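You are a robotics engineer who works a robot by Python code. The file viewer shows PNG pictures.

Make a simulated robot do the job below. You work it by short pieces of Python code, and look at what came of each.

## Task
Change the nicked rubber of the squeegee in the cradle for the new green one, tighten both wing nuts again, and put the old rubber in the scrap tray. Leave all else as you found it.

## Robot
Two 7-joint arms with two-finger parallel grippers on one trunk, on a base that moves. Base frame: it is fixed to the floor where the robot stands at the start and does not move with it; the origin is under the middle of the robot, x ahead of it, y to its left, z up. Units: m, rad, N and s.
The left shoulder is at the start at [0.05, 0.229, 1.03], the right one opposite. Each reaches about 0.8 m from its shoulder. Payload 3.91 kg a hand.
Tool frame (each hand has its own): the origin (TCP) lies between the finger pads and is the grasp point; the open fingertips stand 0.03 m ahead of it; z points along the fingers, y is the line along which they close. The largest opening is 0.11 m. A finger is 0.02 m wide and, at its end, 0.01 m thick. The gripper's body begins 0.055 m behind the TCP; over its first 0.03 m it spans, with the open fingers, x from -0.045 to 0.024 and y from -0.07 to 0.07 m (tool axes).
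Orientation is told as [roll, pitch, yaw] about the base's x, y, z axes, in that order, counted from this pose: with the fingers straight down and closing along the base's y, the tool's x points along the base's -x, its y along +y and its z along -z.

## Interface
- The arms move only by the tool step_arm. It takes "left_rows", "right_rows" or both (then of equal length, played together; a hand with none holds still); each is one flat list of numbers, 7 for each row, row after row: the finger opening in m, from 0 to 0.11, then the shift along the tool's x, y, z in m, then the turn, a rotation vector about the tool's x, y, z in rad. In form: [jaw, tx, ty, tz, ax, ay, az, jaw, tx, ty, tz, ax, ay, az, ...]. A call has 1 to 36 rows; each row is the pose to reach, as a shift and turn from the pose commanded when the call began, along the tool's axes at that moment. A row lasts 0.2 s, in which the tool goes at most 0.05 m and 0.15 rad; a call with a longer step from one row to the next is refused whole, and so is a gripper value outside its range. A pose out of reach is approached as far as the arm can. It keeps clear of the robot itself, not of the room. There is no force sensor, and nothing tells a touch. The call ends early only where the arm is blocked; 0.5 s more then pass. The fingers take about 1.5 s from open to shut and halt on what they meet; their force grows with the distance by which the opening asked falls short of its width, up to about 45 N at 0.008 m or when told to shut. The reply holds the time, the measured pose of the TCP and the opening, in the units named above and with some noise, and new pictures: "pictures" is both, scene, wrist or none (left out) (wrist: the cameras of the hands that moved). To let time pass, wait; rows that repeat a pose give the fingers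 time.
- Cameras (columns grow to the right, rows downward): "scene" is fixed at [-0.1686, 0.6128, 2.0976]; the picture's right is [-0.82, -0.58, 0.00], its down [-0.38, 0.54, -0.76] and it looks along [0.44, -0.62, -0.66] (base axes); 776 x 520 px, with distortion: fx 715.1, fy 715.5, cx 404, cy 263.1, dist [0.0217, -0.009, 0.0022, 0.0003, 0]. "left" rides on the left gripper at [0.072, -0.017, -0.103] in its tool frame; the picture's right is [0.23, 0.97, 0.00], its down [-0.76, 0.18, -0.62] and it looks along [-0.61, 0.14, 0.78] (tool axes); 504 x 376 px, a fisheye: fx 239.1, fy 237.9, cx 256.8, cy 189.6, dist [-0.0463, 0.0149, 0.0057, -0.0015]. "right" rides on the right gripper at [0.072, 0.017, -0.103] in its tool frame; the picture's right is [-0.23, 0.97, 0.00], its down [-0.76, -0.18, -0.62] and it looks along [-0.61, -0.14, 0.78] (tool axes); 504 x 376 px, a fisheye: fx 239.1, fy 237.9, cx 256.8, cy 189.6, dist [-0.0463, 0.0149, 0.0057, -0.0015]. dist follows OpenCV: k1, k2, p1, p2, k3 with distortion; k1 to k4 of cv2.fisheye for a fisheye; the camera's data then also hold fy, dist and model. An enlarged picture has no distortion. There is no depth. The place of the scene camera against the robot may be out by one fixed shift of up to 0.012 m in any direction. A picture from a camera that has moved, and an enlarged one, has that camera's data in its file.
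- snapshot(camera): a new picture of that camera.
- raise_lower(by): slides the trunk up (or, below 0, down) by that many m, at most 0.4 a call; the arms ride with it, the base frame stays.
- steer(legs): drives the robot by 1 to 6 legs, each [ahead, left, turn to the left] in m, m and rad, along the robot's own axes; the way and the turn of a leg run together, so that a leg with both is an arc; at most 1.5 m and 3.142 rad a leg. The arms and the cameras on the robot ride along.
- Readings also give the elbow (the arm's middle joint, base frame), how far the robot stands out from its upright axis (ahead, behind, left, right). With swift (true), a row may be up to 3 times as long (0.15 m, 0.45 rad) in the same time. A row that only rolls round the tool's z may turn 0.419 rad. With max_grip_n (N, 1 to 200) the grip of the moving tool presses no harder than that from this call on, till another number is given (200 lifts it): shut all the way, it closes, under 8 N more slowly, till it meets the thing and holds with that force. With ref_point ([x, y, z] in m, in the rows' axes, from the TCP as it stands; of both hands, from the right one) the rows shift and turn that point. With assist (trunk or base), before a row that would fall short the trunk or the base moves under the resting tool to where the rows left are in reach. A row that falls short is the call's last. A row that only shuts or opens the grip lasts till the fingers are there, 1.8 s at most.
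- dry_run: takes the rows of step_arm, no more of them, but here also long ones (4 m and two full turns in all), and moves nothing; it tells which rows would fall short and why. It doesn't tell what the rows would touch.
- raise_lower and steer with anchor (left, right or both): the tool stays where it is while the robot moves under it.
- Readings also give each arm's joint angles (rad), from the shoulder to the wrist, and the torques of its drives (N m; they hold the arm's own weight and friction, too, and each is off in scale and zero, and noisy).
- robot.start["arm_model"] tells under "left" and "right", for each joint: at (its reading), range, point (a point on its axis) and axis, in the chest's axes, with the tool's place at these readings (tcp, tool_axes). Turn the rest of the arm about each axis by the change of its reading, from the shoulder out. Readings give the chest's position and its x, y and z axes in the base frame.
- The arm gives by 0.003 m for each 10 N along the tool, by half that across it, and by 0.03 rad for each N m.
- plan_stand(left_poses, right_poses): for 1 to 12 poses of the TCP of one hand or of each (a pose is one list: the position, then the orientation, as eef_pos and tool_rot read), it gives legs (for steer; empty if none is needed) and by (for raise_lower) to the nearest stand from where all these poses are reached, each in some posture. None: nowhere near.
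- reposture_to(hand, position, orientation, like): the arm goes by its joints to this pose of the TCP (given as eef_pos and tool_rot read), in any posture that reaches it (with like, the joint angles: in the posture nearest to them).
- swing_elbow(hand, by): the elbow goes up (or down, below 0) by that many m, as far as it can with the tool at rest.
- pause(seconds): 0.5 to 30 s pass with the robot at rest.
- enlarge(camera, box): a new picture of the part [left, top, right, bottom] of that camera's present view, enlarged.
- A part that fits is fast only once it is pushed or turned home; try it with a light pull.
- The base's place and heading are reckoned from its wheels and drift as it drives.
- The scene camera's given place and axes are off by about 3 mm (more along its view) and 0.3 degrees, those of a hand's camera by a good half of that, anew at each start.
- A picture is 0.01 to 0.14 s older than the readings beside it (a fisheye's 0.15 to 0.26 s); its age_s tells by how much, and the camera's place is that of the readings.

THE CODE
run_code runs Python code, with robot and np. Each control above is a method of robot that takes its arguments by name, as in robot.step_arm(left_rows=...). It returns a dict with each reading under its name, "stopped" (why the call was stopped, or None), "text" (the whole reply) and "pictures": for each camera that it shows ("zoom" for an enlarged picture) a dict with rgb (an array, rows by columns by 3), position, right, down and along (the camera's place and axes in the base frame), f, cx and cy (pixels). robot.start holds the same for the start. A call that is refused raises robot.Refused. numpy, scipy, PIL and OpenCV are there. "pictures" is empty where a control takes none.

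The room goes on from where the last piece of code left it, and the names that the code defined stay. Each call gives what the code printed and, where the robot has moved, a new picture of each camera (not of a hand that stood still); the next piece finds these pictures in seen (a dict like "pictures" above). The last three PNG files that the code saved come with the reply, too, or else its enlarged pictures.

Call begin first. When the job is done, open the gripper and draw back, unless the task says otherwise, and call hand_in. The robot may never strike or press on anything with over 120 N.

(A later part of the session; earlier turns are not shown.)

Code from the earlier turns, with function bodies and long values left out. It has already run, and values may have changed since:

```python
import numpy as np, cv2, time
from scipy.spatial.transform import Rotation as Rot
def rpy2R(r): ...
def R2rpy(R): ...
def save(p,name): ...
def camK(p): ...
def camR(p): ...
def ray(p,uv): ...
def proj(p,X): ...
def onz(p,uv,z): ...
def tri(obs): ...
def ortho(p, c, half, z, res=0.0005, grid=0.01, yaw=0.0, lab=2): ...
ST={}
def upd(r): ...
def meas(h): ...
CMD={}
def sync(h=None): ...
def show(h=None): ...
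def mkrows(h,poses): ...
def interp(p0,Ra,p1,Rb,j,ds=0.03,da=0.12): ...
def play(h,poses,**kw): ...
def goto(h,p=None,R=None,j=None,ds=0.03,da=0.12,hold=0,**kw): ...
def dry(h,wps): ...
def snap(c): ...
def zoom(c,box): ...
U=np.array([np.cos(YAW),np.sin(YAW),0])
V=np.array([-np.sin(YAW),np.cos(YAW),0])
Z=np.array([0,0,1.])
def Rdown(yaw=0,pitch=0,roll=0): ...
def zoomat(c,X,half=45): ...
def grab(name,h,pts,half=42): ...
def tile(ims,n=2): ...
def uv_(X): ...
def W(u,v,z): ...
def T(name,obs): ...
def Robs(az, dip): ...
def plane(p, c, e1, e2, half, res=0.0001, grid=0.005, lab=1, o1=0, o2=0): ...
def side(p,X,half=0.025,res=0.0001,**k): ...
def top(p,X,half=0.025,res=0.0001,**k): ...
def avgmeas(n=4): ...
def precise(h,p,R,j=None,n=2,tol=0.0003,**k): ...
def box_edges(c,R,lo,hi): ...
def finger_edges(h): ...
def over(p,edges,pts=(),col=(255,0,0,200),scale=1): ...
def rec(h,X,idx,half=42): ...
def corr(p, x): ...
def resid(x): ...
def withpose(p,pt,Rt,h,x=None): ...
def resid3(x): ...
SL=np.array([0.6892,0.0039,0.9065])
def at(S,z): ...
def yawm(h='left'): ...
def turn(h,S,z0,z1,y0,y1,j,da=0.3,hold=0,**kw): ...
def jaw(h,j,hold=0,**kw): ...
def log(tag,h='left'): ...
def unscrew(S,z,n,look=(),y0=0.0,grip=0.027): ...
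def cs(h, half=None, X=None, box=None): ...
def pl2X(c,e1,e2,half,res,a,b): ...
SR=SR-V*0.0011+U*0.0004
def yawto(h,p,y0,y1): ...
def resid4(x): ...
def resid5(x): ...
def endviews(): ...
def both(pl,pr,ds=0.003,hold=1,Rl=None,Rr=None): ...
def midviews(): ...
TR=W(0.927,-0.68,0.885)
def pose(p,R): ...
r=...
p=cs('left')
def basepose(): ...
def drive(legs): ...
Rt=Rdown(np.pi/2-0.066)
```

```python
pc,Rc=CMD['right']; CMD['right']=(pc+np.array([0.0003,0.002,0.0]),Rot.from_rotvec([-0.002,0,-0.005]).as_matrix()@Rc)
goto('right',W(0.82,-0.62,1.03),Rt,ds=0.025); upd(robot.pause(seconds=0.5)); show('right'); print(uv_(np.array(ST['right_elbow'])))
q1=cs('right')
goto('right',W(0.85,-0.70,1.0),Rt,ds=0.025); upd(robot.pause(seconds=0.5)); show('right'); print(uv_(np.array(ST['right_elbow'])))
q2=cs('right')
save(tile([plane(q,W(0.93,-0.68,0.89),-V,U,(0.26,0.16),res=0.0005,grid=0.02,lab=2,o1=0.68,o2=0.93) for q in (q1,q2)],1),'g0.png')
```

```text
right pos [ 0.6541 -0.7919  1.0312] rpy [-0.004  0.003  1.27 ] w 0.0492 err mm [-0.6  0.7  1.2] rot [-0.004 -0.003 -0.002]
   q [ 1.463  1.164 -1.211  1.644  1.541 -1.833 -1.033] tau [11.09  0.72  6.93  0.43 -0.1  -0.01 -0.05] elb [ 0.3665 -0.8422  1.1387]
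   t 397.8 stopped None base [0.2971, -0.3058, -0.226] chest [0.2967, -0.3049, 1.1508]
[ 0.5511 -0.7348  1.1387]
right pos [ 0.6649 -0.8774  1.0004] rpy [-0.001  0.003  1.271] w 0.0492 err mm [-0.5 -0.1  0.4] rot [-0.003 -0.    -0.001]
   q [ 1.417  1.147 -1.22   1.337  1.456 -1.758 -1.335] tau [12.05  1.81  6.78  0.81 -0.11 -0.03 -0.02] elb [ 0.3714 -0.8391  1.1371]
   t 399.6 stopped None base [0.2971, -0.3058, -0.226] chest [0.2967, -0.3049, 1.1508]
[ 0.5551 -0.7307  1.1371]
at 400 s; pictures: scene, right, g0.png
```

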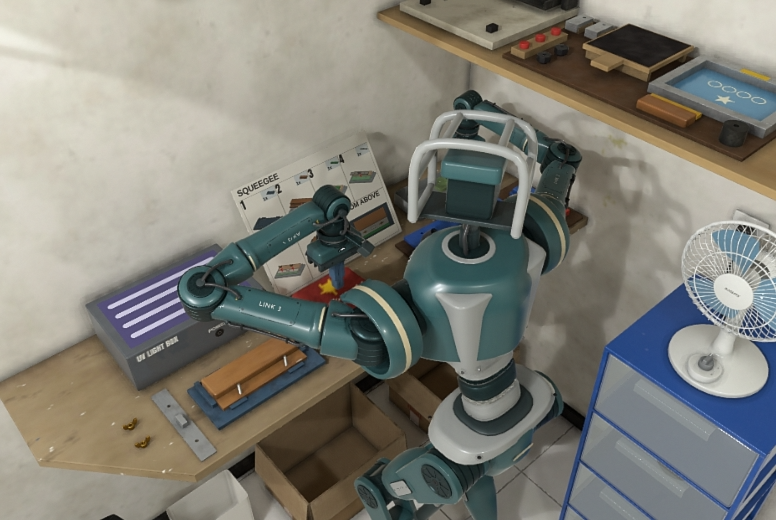

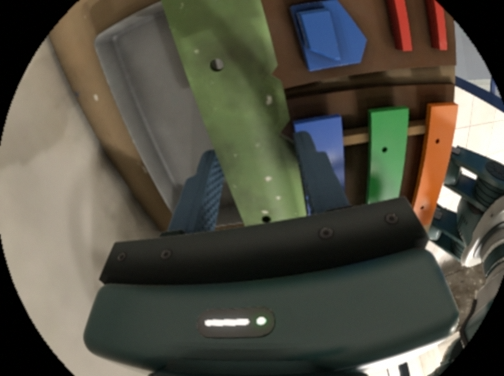

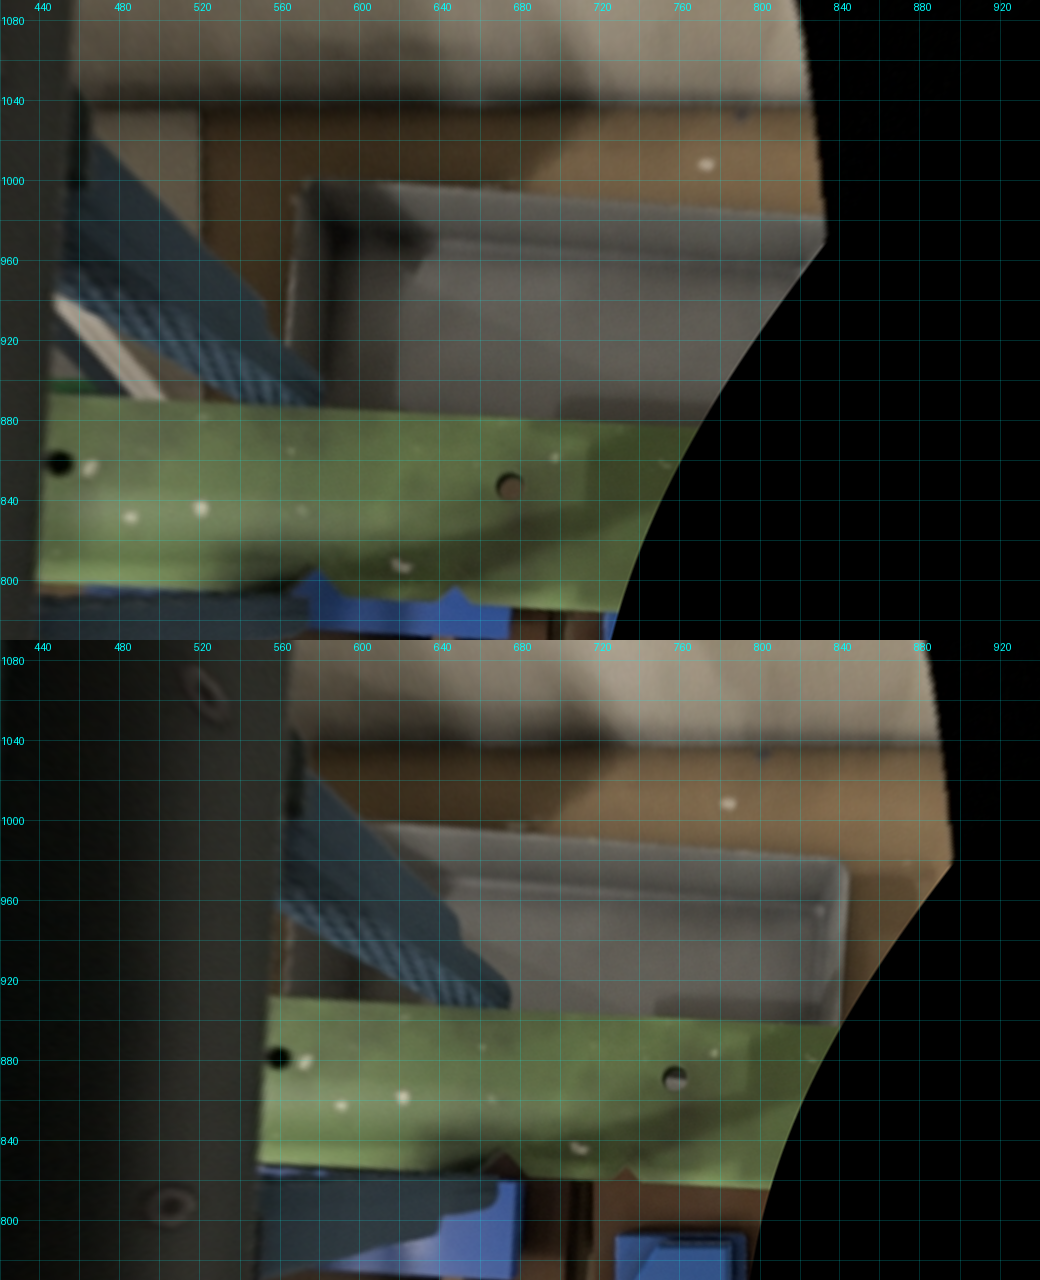

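```python
TR=W(0.934,-0.697,0.885); Rt=Rdown(np.pi/2-0.074)
goto('right',at(TR,0.98),Rt,ds=0.02); goto('right',at(TR,0.93),ds=0.015); upd(robot.pause(seconds=0.5)); show('right'); print(uv_(np.array(ST['right_elbow'])))
q1=cs('right')
save(plane(q1,W(0.93,-0.70,0.89),-V,U,(0.18,0.11),res=0.0004,grid=0.02,lab=2,o1=0.70,o2=0.93),'g0.png')
```

```text
right pos [ 0.748  -0.8942  0.9299] rpy [ 0.    -0.001  1.262] w 0.0492 err mm [ 0.2 -0.4 -0.1] rot [ 0.001 -0.    -0.002]
   q [ 1.396  0.817 -1.297  0.801  1.384 -1.59  -1.525] tau [15.7   1.57  4.96  1.15 -0.09 -0.03 -0.05] elb [ 0.4614 -0.7949  1.1214]
   t 402.7 stopped None base [0.2971, -0.3058, -0.226] chest [0.2983, -0.3026, 1.1523]
[ 0.6325 -0.6669  1.1214]
at 403 s; pictures: scene, right, g0.png
```

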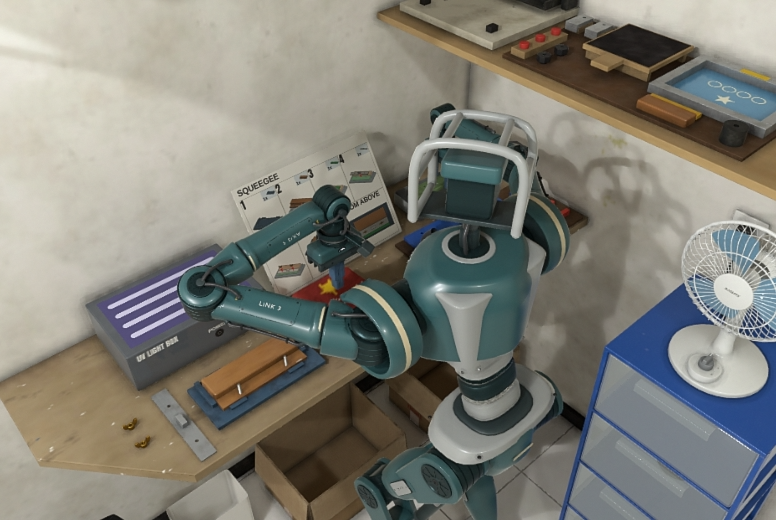

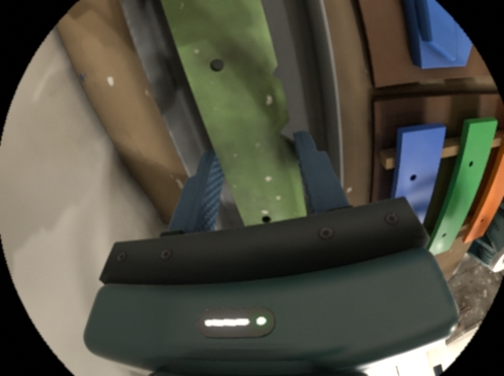

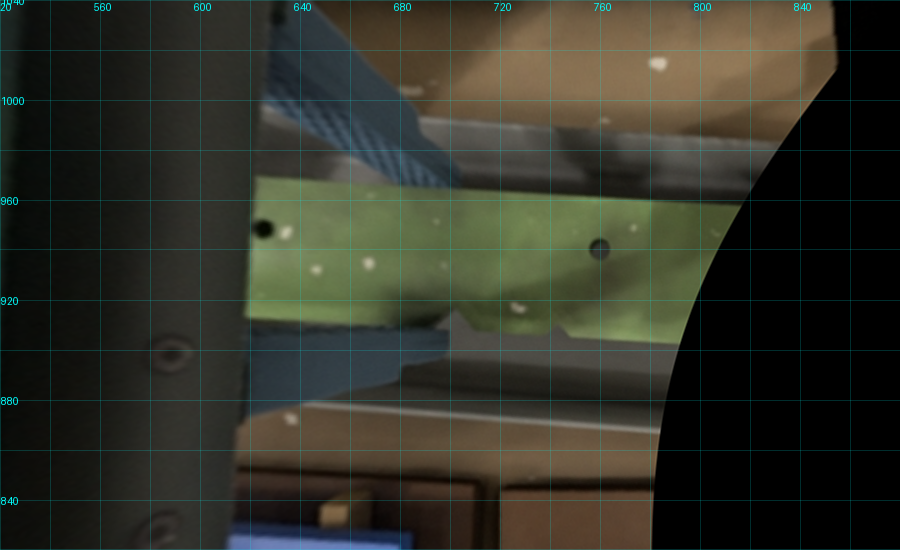

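```python
goto('right',at(TR,0.895),ds=0.008,hold=1); log('0.895','right'); t0=ST['right_joint torques'][0]
for z in [0.890,0.887,0.885,0.883,0.881]:
    goto('right',at(TR,z),ds=0.003,hold=1); log(str(z),'right')
    if ST['right_joint torques'][0]<t0-1.5: break
jaw('right',0.061,hold=1)
goto('right',at(TR,0.92),ds=0.008); goto('right',at(TR,1.0),ds=0.02)
goto('right',W(0.88,-0.70,1.03),j=0.09); upd(robot.pause(seconds=0.5))
q1=cs('right')
save(plane(q1,W(0.93,-0.70,0.862),-V,U,(0.18,0.11),res=0.0004,grid=0.02,lab=2,o1=0.70,o2=0.93),'g0.png')
```

```text
0.895 lag -0.002 tau [15.01  2.17  5.11  1.4  -0.13  0.06 -0.01] w 0.0492 err [-0.3  0.2  0.8] None
0.89 lag -0.002 tau [15.23  1.66  4.91  1.23 -0.15  0.09 -0.02] w 0.0492 err [-0.7 -0.5  0.6] None
0.887 lag -0.002 tau [14.98  1.61  4.79  1.1  -0.15  0.09 -0.06] w 0.0492 err [-0.   0.7  2.2] None
0.885 lag -0.002 tau [14.39  1.62  4.77  0.9  -0.06  0.1  -0.08] w 0.0492 err [0.5 0.1 0.9] None
0.883 lag -0.002 tau [14.    1.13  4.03  1.2   0.06  0.12 -0.01] w 0.0492 err [1.  0.4 2.8] None
0.881 lag -0.002 tau [11.31  0.67  3.16  1.41  0.04  0.14  0.04] w 0.0492 err [1.  0.4 4.8] None
at 412 s; pictures: scene, right, g0.png
```

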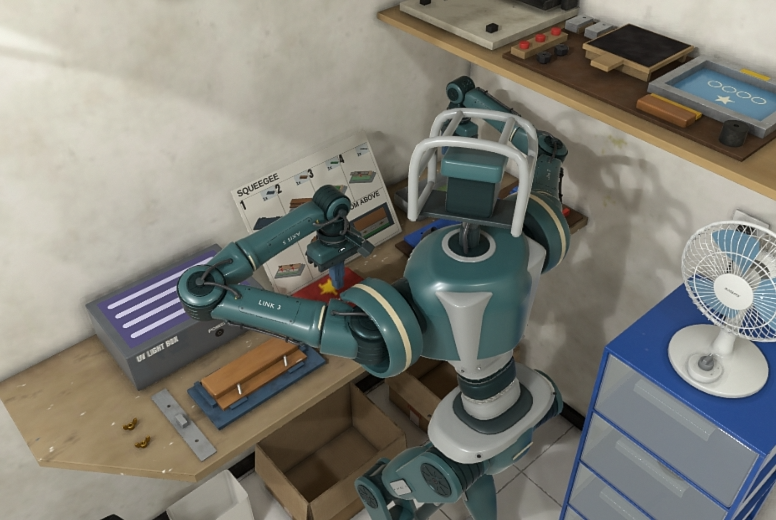

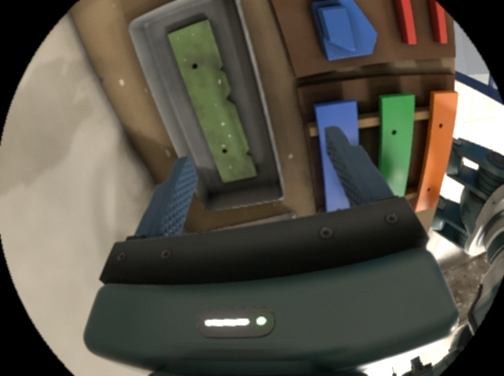

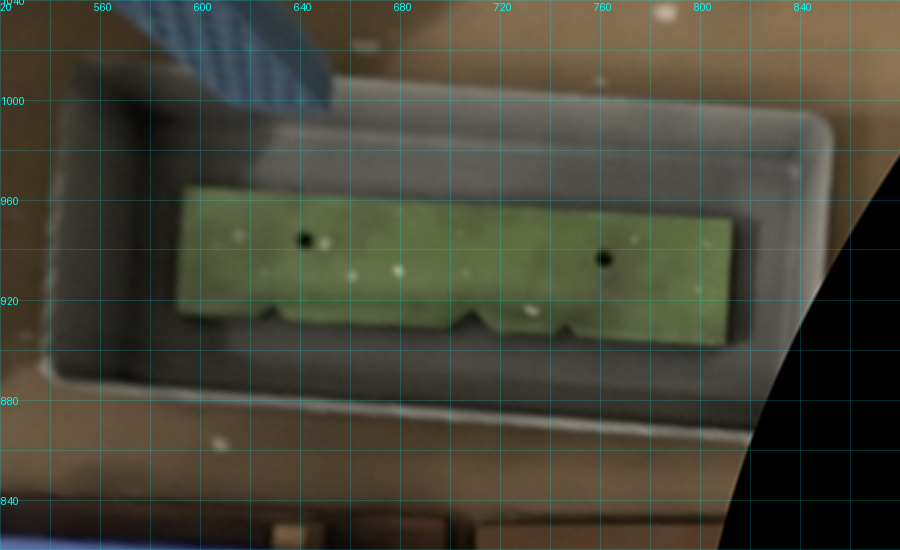

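```python
Rg=Rdown(np.pi/2-0.05); GC=W(0.722,-0.565,0.877)
goto('right',at(GC,0.99)-V*0.03,Rg,j=0.072,ds=0.025); upd(robot.pause(seconds=0.5)); show('right'); print(uv_(np.array(ST['right_elbow'])))
HL=GC+V*0.06+U*0.009; HR=GC-V*0.06+U*0.003
w1=[cs('right',45,X) for X in (HL,HR)]; full1=cs('right')
goto('right',at(GC,0.96)+V*0.04,ds=0.025); upd(robot.pause(seconds=0.5))
w2=[cs('right',45,X) for X in (HL,HR)]
save(tile([top(p,X,half=0.035,res=0.00014) for p,X in zip(w1+w2,(HL,HR,HL,HR))]),'g0.png')
save(plane(full1,GC,-V,U,(0.14,0.13),res=0.0004,grid=0.02,lab=2,o1=0.565,o2=0.722),'g1.png')
```

```text
right pos [ 0.5666 -0.7456  0.992 ] rpy [-0.006  0.002  1.288] w 0.0721 err mm [1.5 0.  2. ] rot [-0.004 -0.005  0.   ]
   q [ 1.285  1.426 -1.173  2.086  1.587 -1.688 -0.867] tau [ 7.71  1.95  6.27 -0.38 -0.1  -0.03 -0.07] elb [ 0.2877 -0.8499  1.1463]
   t 414.5 stopped None base [0.2971, -0.3058, -0.226] chest [0.2971, -0.3045, 1.1553]
[ 0.4762 -0.7605  1.1463]
at 416 s; pictures: scene, right, g0.png, g1.png
```

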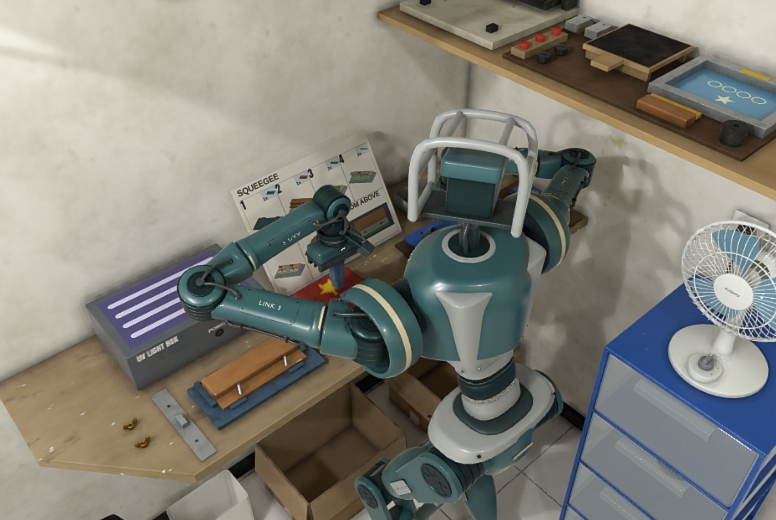

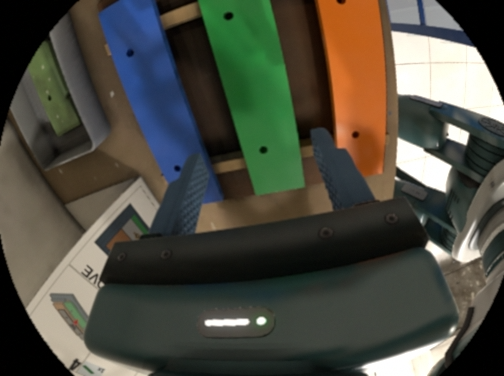

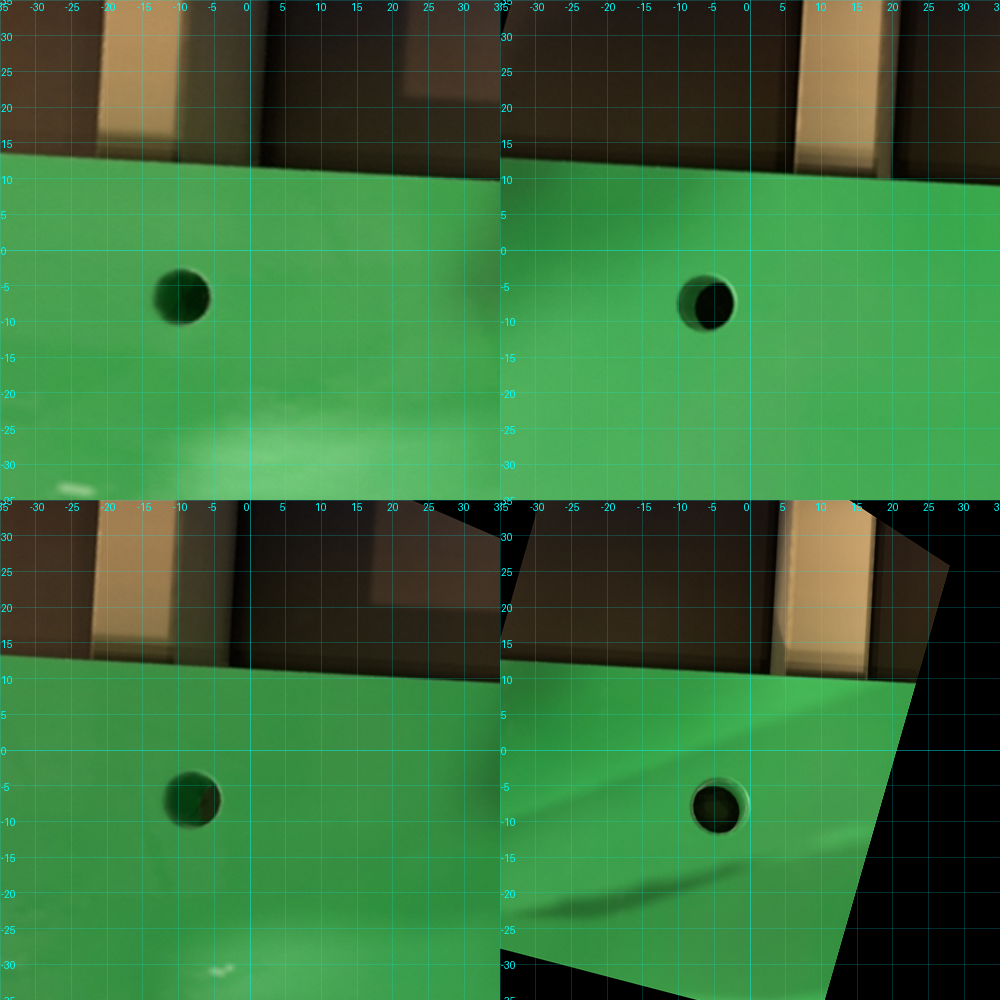

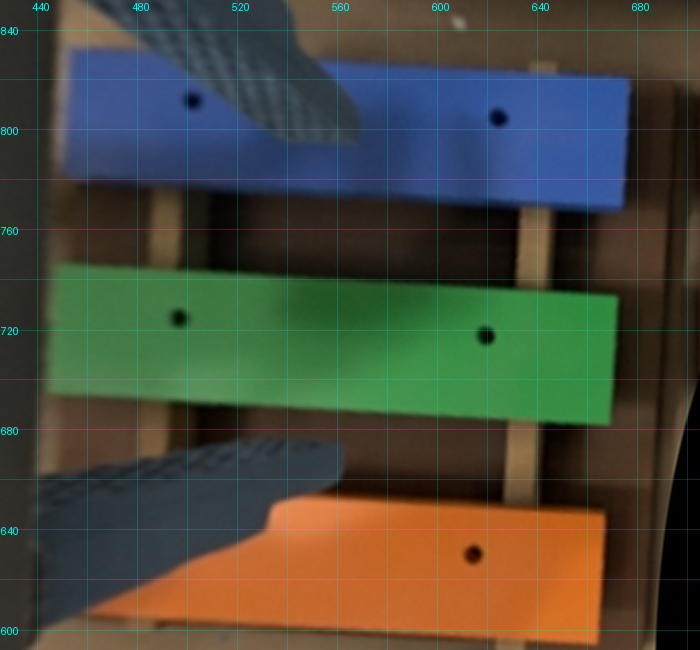

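```python
def tri_top(lst,half,res):
    return tri([(p,proj(p,pl2X(X,-V,U,half,res,a,b))) for p,X,(a,b) in lst])
gl,r1=tri_top([(w1[0],HL,(182,297)),(w2[0],HL,(192,300))],0.035,0.00014)
gr,r2=tri_top([(w1[1],HR,(207,303)),(w2[1],HR,(220,305))],0.035,0.00014)
print(uv_(gl),r1,uv_(gr),r2,np.linalg.norm(gl-gr))
d=gl-gr; yg=np.arctan2(-d@U,d@V); print(yg)
n=np.cross(d/np.linalg.norm(d),Z); print(n@U)
GC=(gl+gr)/2-n*0.0063; print(uv_(GC))
```

```text
[ 0.7236 -0.4997  0.8823] [0.0002 0.0002] [ 0.717  -0.6202  0.8823] [0.0002 0.0002] 0.12069889842097994
-0.0546956981637751
0.9985045251025692
[ 0.714  -0.5596  0.8823]
at 416 s; pictures: none, as the robot has not moved
```

```python
Rg=Rdown(np.pi/2+yg)
goto('right',at(GC,0.93),Rg,j=0.066,ds=0.015); goto('right',at(GC,0.906),ds=0.006,hold=1); log('down','right')
upd(robot.pause(seconds=0.5)); e1=cs('right',70,GC)
jaw('right',0.04,hold=1); log('shut','right'); upd(robot.pause(seconds=0.5)); e2=cs('right',70,GC)
goto('right',at(GC,0.92),ds=0.004); goto('right',at(GC,0.97),ds=0.015); log('up','right')
save(tile([e1,e2]),'g0.png')
```

```text
down lag -0.004 tau [ 7.36  2.59  6.12  0.81 -0.16  0.08  0.01] w 0.0661 err [0.6 1.3 1.3] None
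shut lag -0.004 tau [ 7.03  2.6   5.98  1.    0.02 -0.07 -0.04] w 0.0492 err [0.7 1.4 1.8] None
up lag -0.004 tau [ 7.58  1.58  6.38 -0.26 -0.11 -0.03 -0.06] w 0.0492 err [ 1.2 -0.3  0.8] None
at 423 s; pictures: scene, right, g0.png
```

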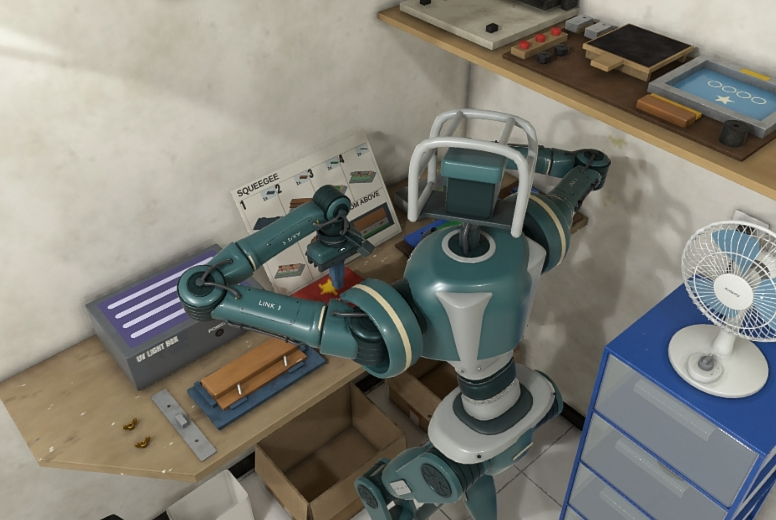

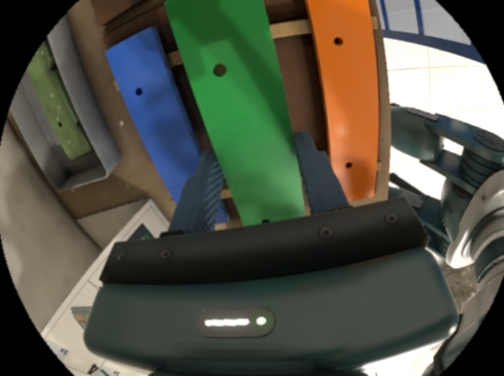

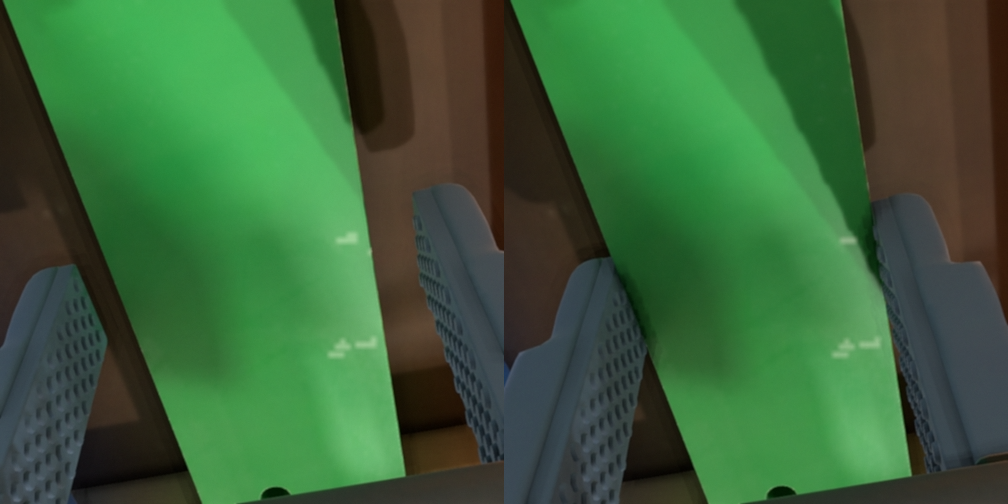

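```python
goto('right',W(0.73,-0.48,1.02),Rdown(np.pi/2),ds=0.02)
drive([[-0.04,0.15,0],[-0.075,0.25,-0.007]])
```

```text
steer None
base uv [0.2432 0.1809 0.    ] -0.234
left pos [0.5847 0.1787 1.0795] rpy [ 0.003  0.002 -0.236] w 0.0 err mm [-0.3  1.1 -0.5] rot [ 0.003  0.001 -0.002]
   q [ 1.791  0.735 -1.325  2.318 -1.176  1.742 -1.506] tau [ 8.24 -0.79  3.38 -1.85 -0.08  0.11  0.15] elb [0.6553 0.464  1.211 ]
right pos [ 0.5777 -0.2118  1.0186] rpy [-0.003  0.003  1.331] w 0.0492 err mm [-0.4  0.5 -1.4] rot [-0.004 -0.002  0.001]
   q [ 1.452  1.1   -1.23   2.149  1.653 -1.798 -0.52 ] tau [ 9.84  0.38  6.25 -0.41 -0.08  0.02 -0.05] elb [ 0.3624 -0.4071  1.1399]
   t 429.8 stopped None base [0.2784, 0.1199, -0.234] chest [0.2773, 0.1214, 1.1541]
at 430 s; pictures: scene, right, left
```

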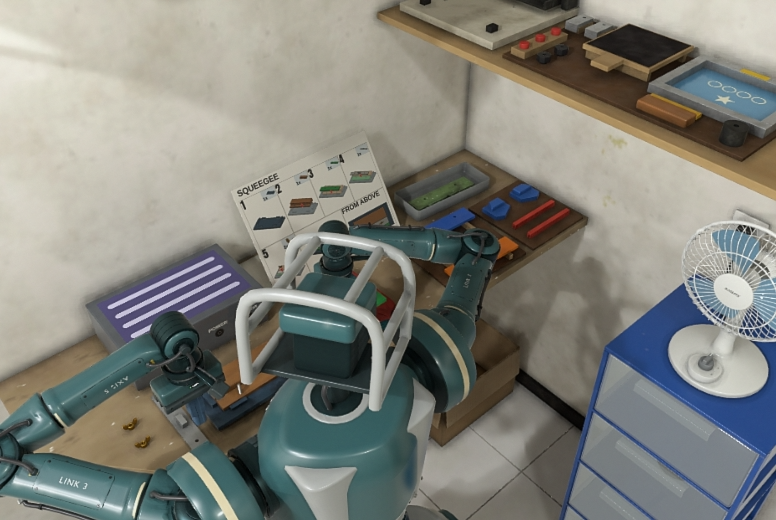

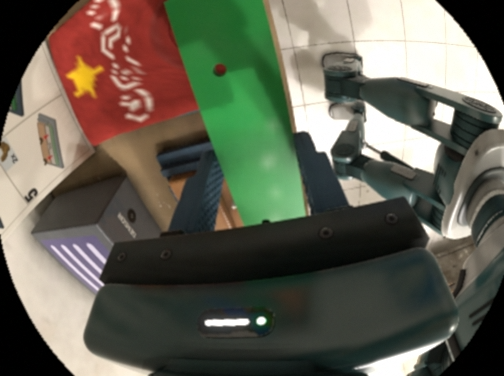

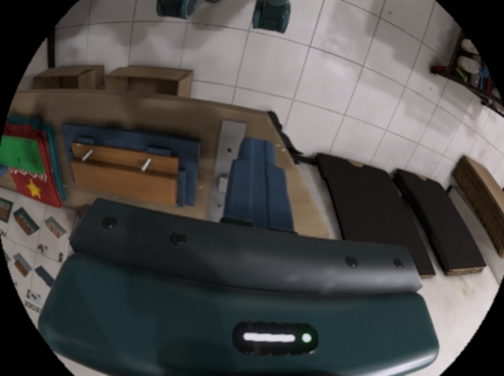

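```python
goto('left',W(0.66,0.19,0.98),Rdown(0),j=0.08); upd(robot.pause(seconds=0.5)); x1=[cs('left',42,X) for X in (SL,SR)]
goto('left',W(0.735,0.13,0.975)); upd(robot.pause(seconds=0.5)); x2=[cs('left',42,X) for X in (SL,SR)]
save(tile([top(p,X,half=0.025,res=0.0001) for p,X in zip(x1+x2,(SL,SR,SL,SR))]),'g0.png')
```

```text
at 434 s; pictures: scene, left, g0.png
```

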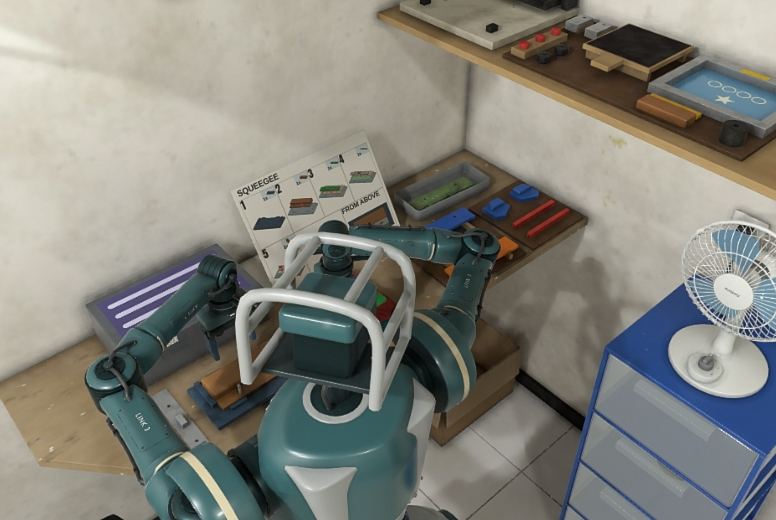

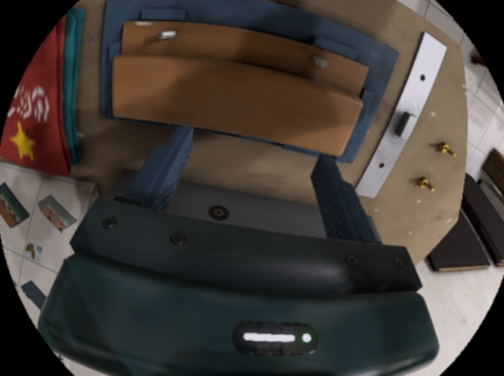

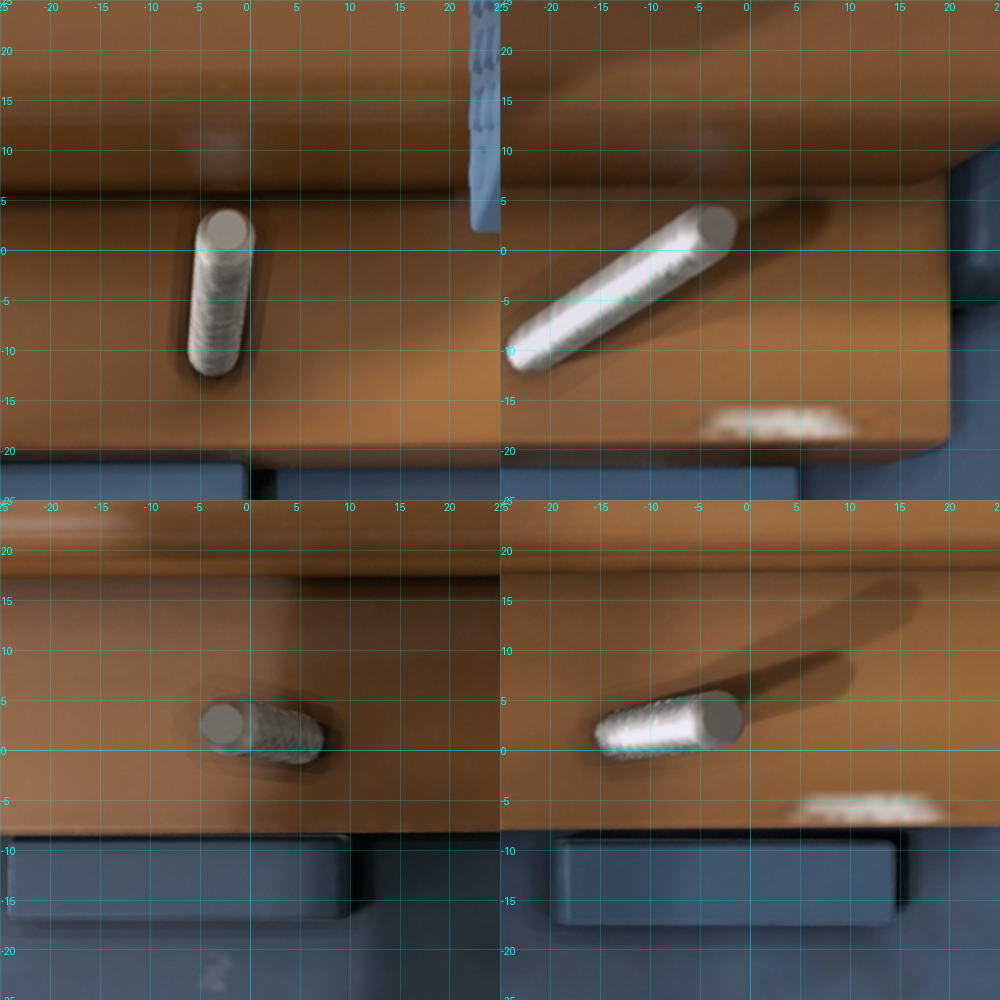

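```python
SLn,r1=tri_top([(x1[0],SL,(227,230)),(x2[0],SL,(222,223))],0.025,0.0001)
SRn,r2=tri_top([(x1[1],SR,(216,227)),(x2[1],SR,(221,219))],0.025,0.0001)
print(uv_(SLn),r1,uv_(SRn),r2,np.linalg.norm(SLn-SRn))
SL=at(SLn,0.9065); SR=at(SRn,0.9065); CM=(SL+SR)/2
d=SL-SR; ys=np.arctan2(-d@U,d@V); print(ys)
az=np.radians(-65); RoL=Robs(az,np.radians(50)); dd=U*np.cos(az)+V*np.sin(az)
poL=at(SL-dd*0.12,0.935)
print(dry('left',[(poL+Z*0.05,RoL),(poL,RoL)]))
goto('left',poL+Z*0.05,RoL,j=0.11); goto('left',poL,ds=0.015); show('left'); print(uv_(np.array(ST['left_elbow'])))
goto('right',at(CM,1.0)+U*0.045,Rdown(np.pi/2+ys),ds=0.02); goto('right',at(CM,0.955)+U*0.045,ds=0.015); upd(robot.pause(seconds=0.5)); show('right')
y1=[cs('right',42,X) for X in (SL,SR)]
zr=CMD['right'][0][2]-0.0235
hR=CMD['right'][0]+U*0.0063-V*0.06; hR[2]=zr; hL=hR+V*0.12
y2=[cs('right',42,X) for X in (hL,hR)]
save(tile([top(p,X,half=0.01,res=0.00004,grid=0.001,lab=2) for p,X in zip(y1+y2,(SL,SR,hL,hR))]),'g0.png')
```

```text
[0.6721 0.1655 0.9062] [0.0004 0.0004] [0.6732 0.0447 0.9047] [0. 0.] 0.12078631207663679
0.008641534314701995
every row is in reach
left pos [0.667  0.1247 0.9357] rpy [-0.002 -0.695 -1.37 ] w 0.1097 err mm [-1.   1.3  0.7] rot [ 0.003  0.002 -0.004]
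   q [ 1.321  1.033 -1.578  2.295 -1.936  0.803 -2.95 ] tau [ 7.85  1.68  4.19  1.44 -0.2  -0.52  0.21] elb [0.6033 0.541  1.1089]
   t 438.2 stopped None base [0.2784, 0.1199, -0.234] chest [0.2767, 0.1216, 1.1521]
[0.4621 0.6657 1.1089]
right pos [ 0.7226 -0.0642  0.9563] rpy [-0.002 -0.003  1.351] w 0.0492 err mm [ 0.1 -0.8  1.3] rot [ 0.002 -0.003  0.005]
   q [ 1.396  0.428 -1.377  1.607  1.414 -1.693 -0.431] tau [15.06 -0.19  7.07  1.04 -0.07 -0.02 -0.06] elb [ 0.5236 -0.2908  1.116 ]
   t 442.5 stopped None base [0.2784, 0.1199, -0.234] chest [0.277, 0.1209, 1.159]
at 443 s; pictures: scene, right, left, g0.png
```

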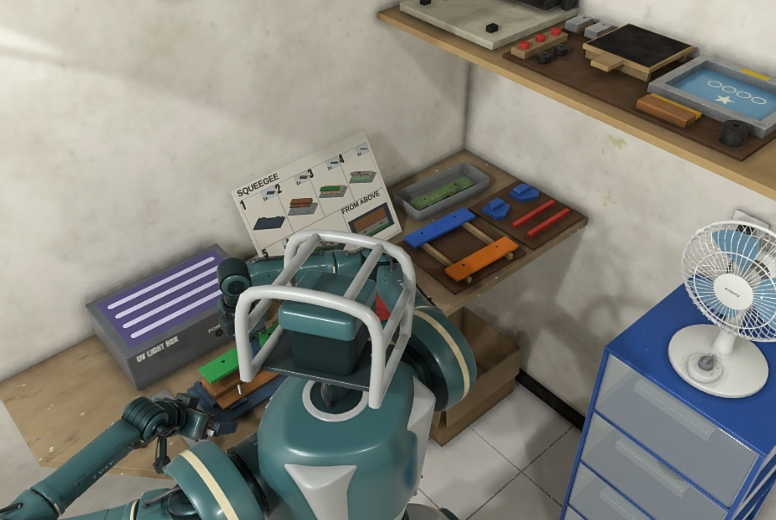

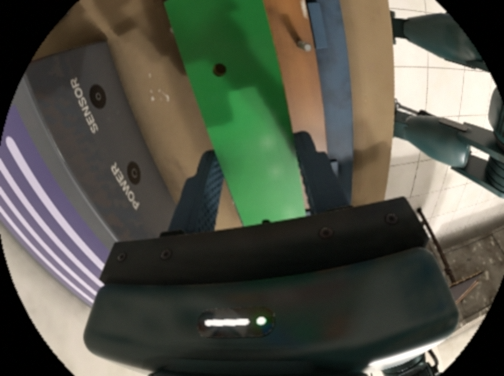

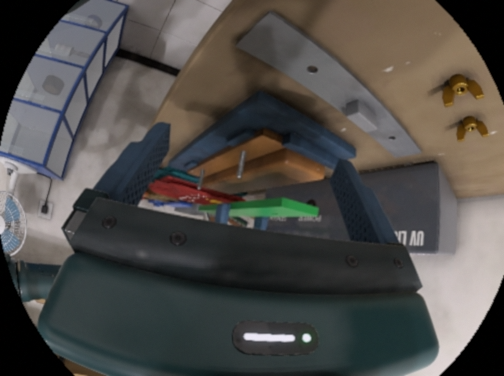

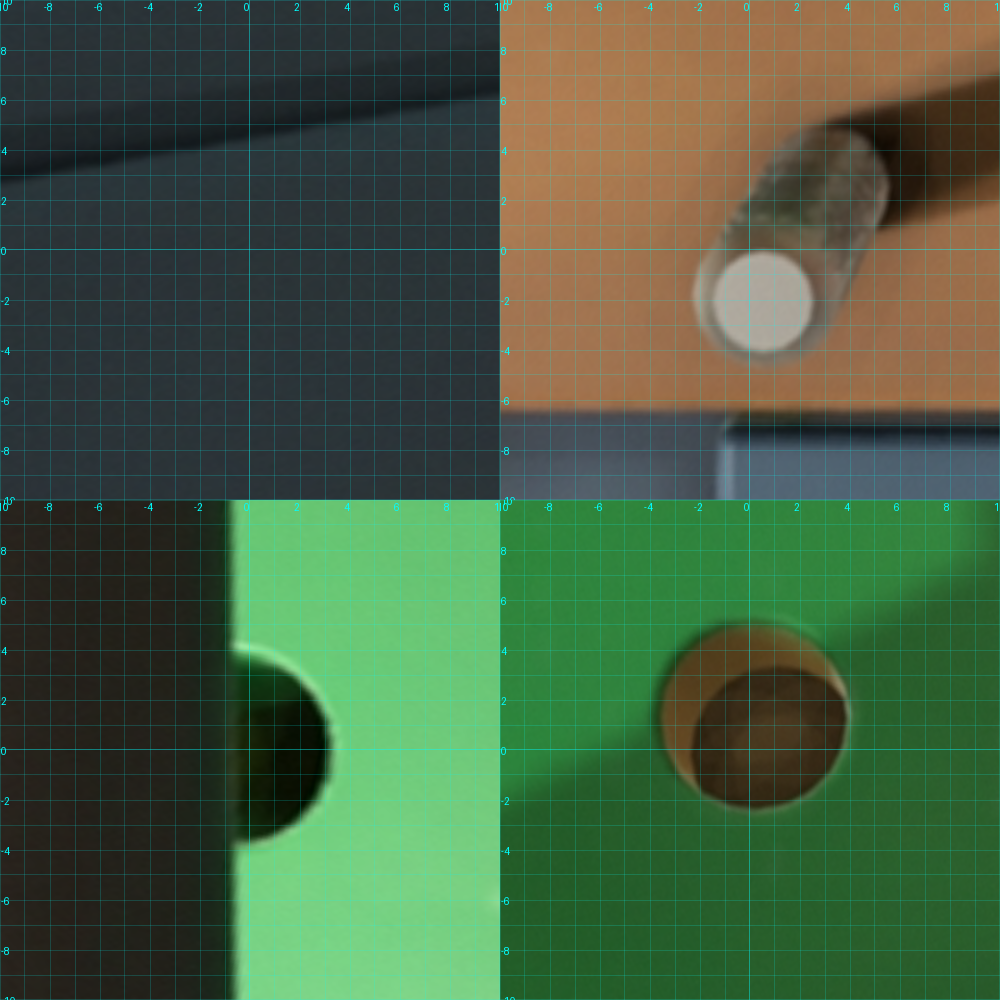

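```python
GP=SR-U*0.00965+V*0.05965
goto('right',at(GP,0.955),ds=0.01); goto('right',at(GP,0.942),ds=0.004,hold=1); upd(robot.pause(seconds=0.5)); log('above','right')
def rubberviews():
    zr=CMD['right'][0][2]-0.0235
    a=cs('right',42,at(SR,zr)); b=cs('left',42,SL)
    return [top(a,at(SR,zr),half=0.01,res=0.00004,grid=0.001,lab=2),top(a,SR,half=0.01,res=0.00004,grid=0.001,lab=2),side(b,SL,half=0.02,res=0.00008,grid=0.002,lab=2),side(b,SL,half=0.05,res=0.0002,grid=0.01,lab=1)]
save(tile(rubberviews()),'g0.png')
```

```text
above lag 0.005 tau [13.97 -0.85  6.87  1.14 -0.1   0.   -0.05] w 0.0492 err [-1.2 -0.2  0. ] None
at 446 s; pictures: scene, right, g0.png
```

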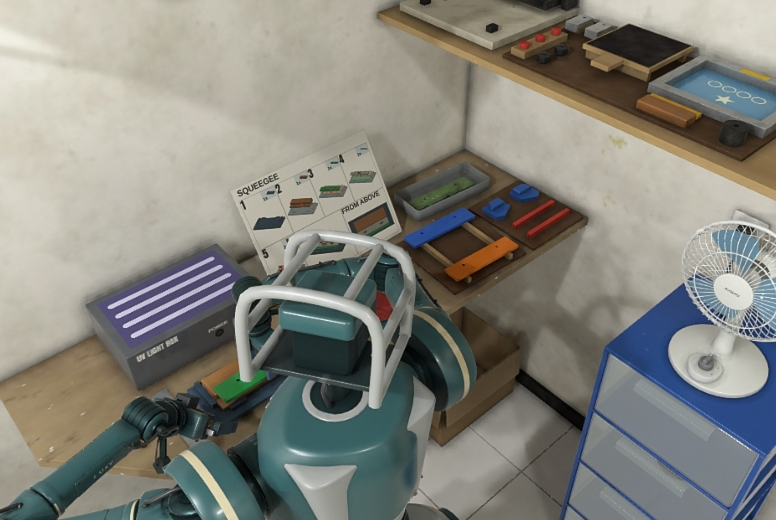

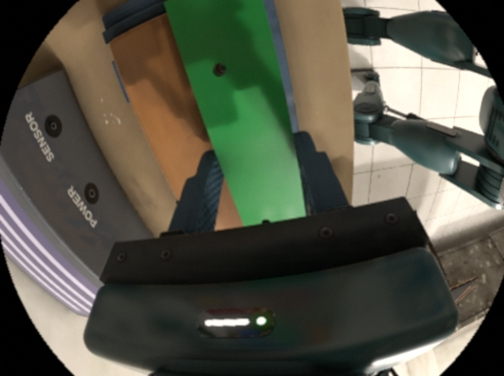

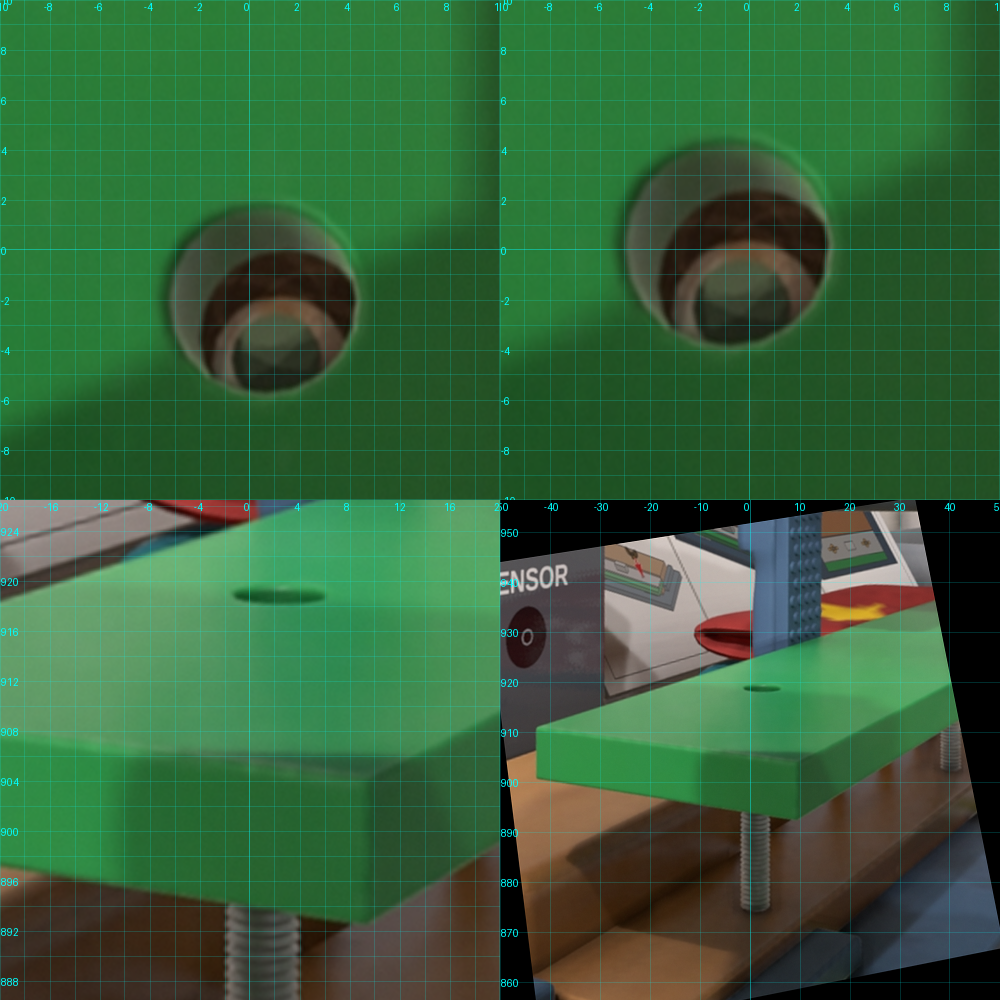

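```python
GP=GP+U*0.0003+V*0.0009; yR=np.pi/2+ys-0.013
goto('right',at(GP,0.945),Rdown(yR),hold=1); goto('right',at(GP,0.941),ds=0.002,hold=1); upd(robot.pause(seconds=0.5)); log('above','right')
save(tile(rubberviews()),'g0.png')
```

```text
above lag 0.006 tau [13.55 -0.4   6.88  1.17 -0.02 -0.02 -0.04] w 0.0492 err [-1.1 -0.3  0.6] None
at 448 s; pictures: scene, g0.png
```

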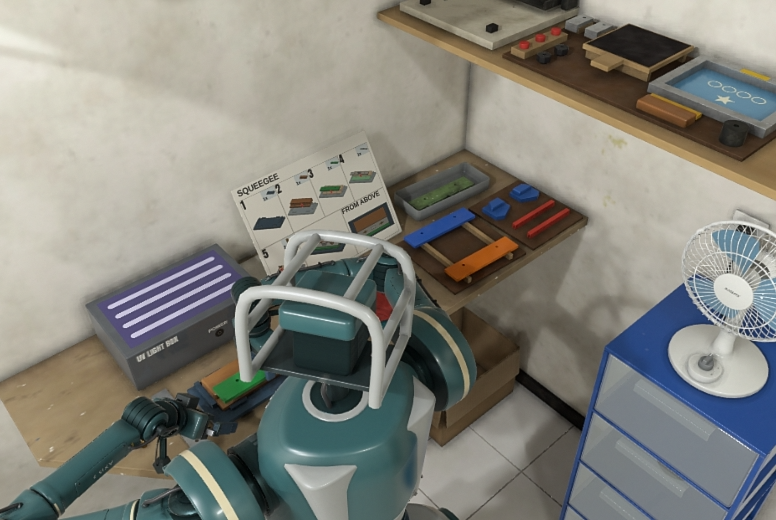

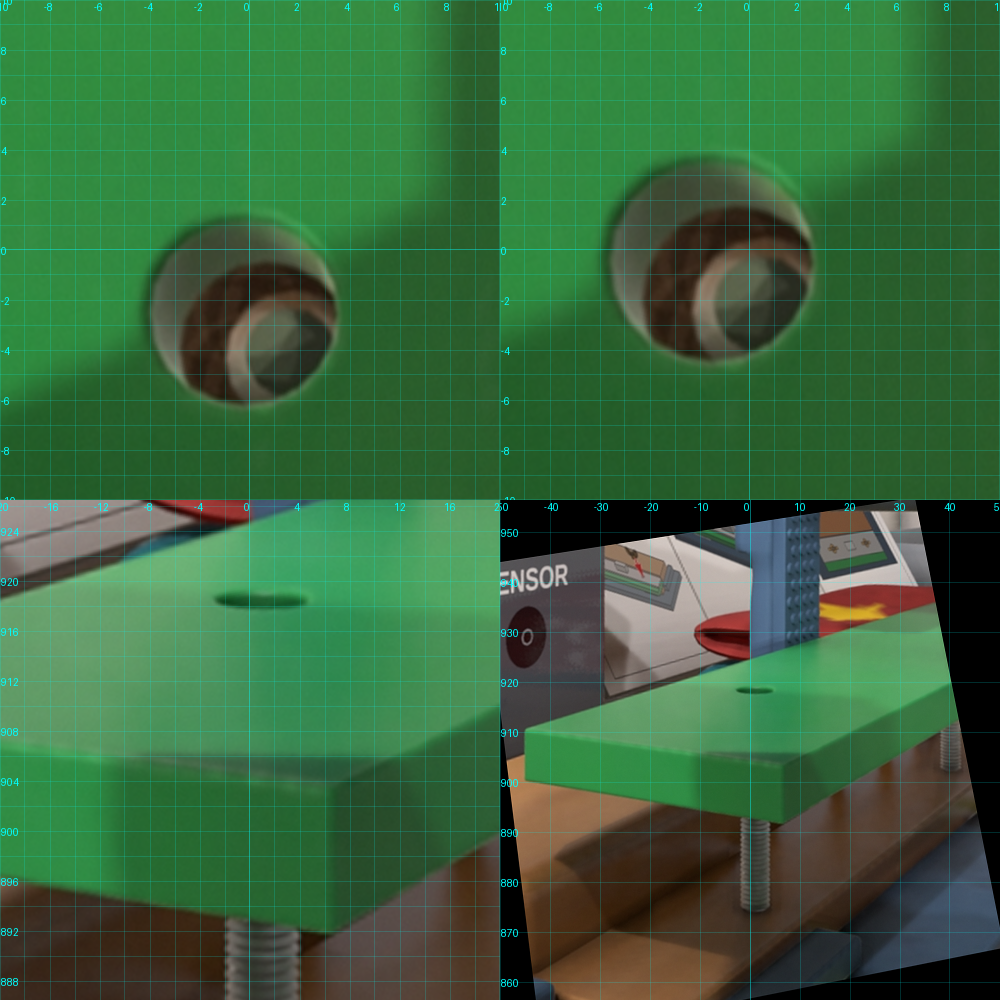

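```python
GP=GP-V*0.0004+U*0.0001
for z in [0.939,0.937,0.935,0.932,0.929,0.927]:
    goto('right',at(GP,z),ds=0.0015,hold=1); log(str(z),'right')
    if ST['right_joint torques'][0]<11.8: break
upd(robot.pause(seconds=0.5))
save(tile(rubberviews()),'g0.png')
```

```text
0.939 lag 0.006 tau [13.13  0.23  6.56  1.2  -0.17  0.04  0.02] w 0.0492 err [0.1 0.5 1.8] None
0.937 lag 0.006 tau [13.01 -0.35  6.62  0.84 -0.16  0.14 -0.09] w 0.0492 err [-1.  -0.3  0.4] None
0.935 lag 0.006 tau [13.01  0.26  7.09  1.34 -0.08 -0.01 -0.06] w 0.0492 err [0.1 1.1 0.6] None
0.932 lag 0.006 tau [12.88 -0.16  6.62  1.09 -0.18  0.09 -0.07] w 0.0492 err [0.6 1.9 0.6] None
0.929 lag 0.004 tau [12.93 -0.75  6.56  1.14 -0.15  0.07 -0.08] w 0.0492 err [-0.9 -0.2  0.1] None
0.927 lag 0.006 tau [13.13 -0.46  6.75  1.06 -0.16  0.11 -0.06] w 0.0492 err [-0.3 -1.1 -0.1] None
at 453 s; pictures: scene, right, g0.png
```

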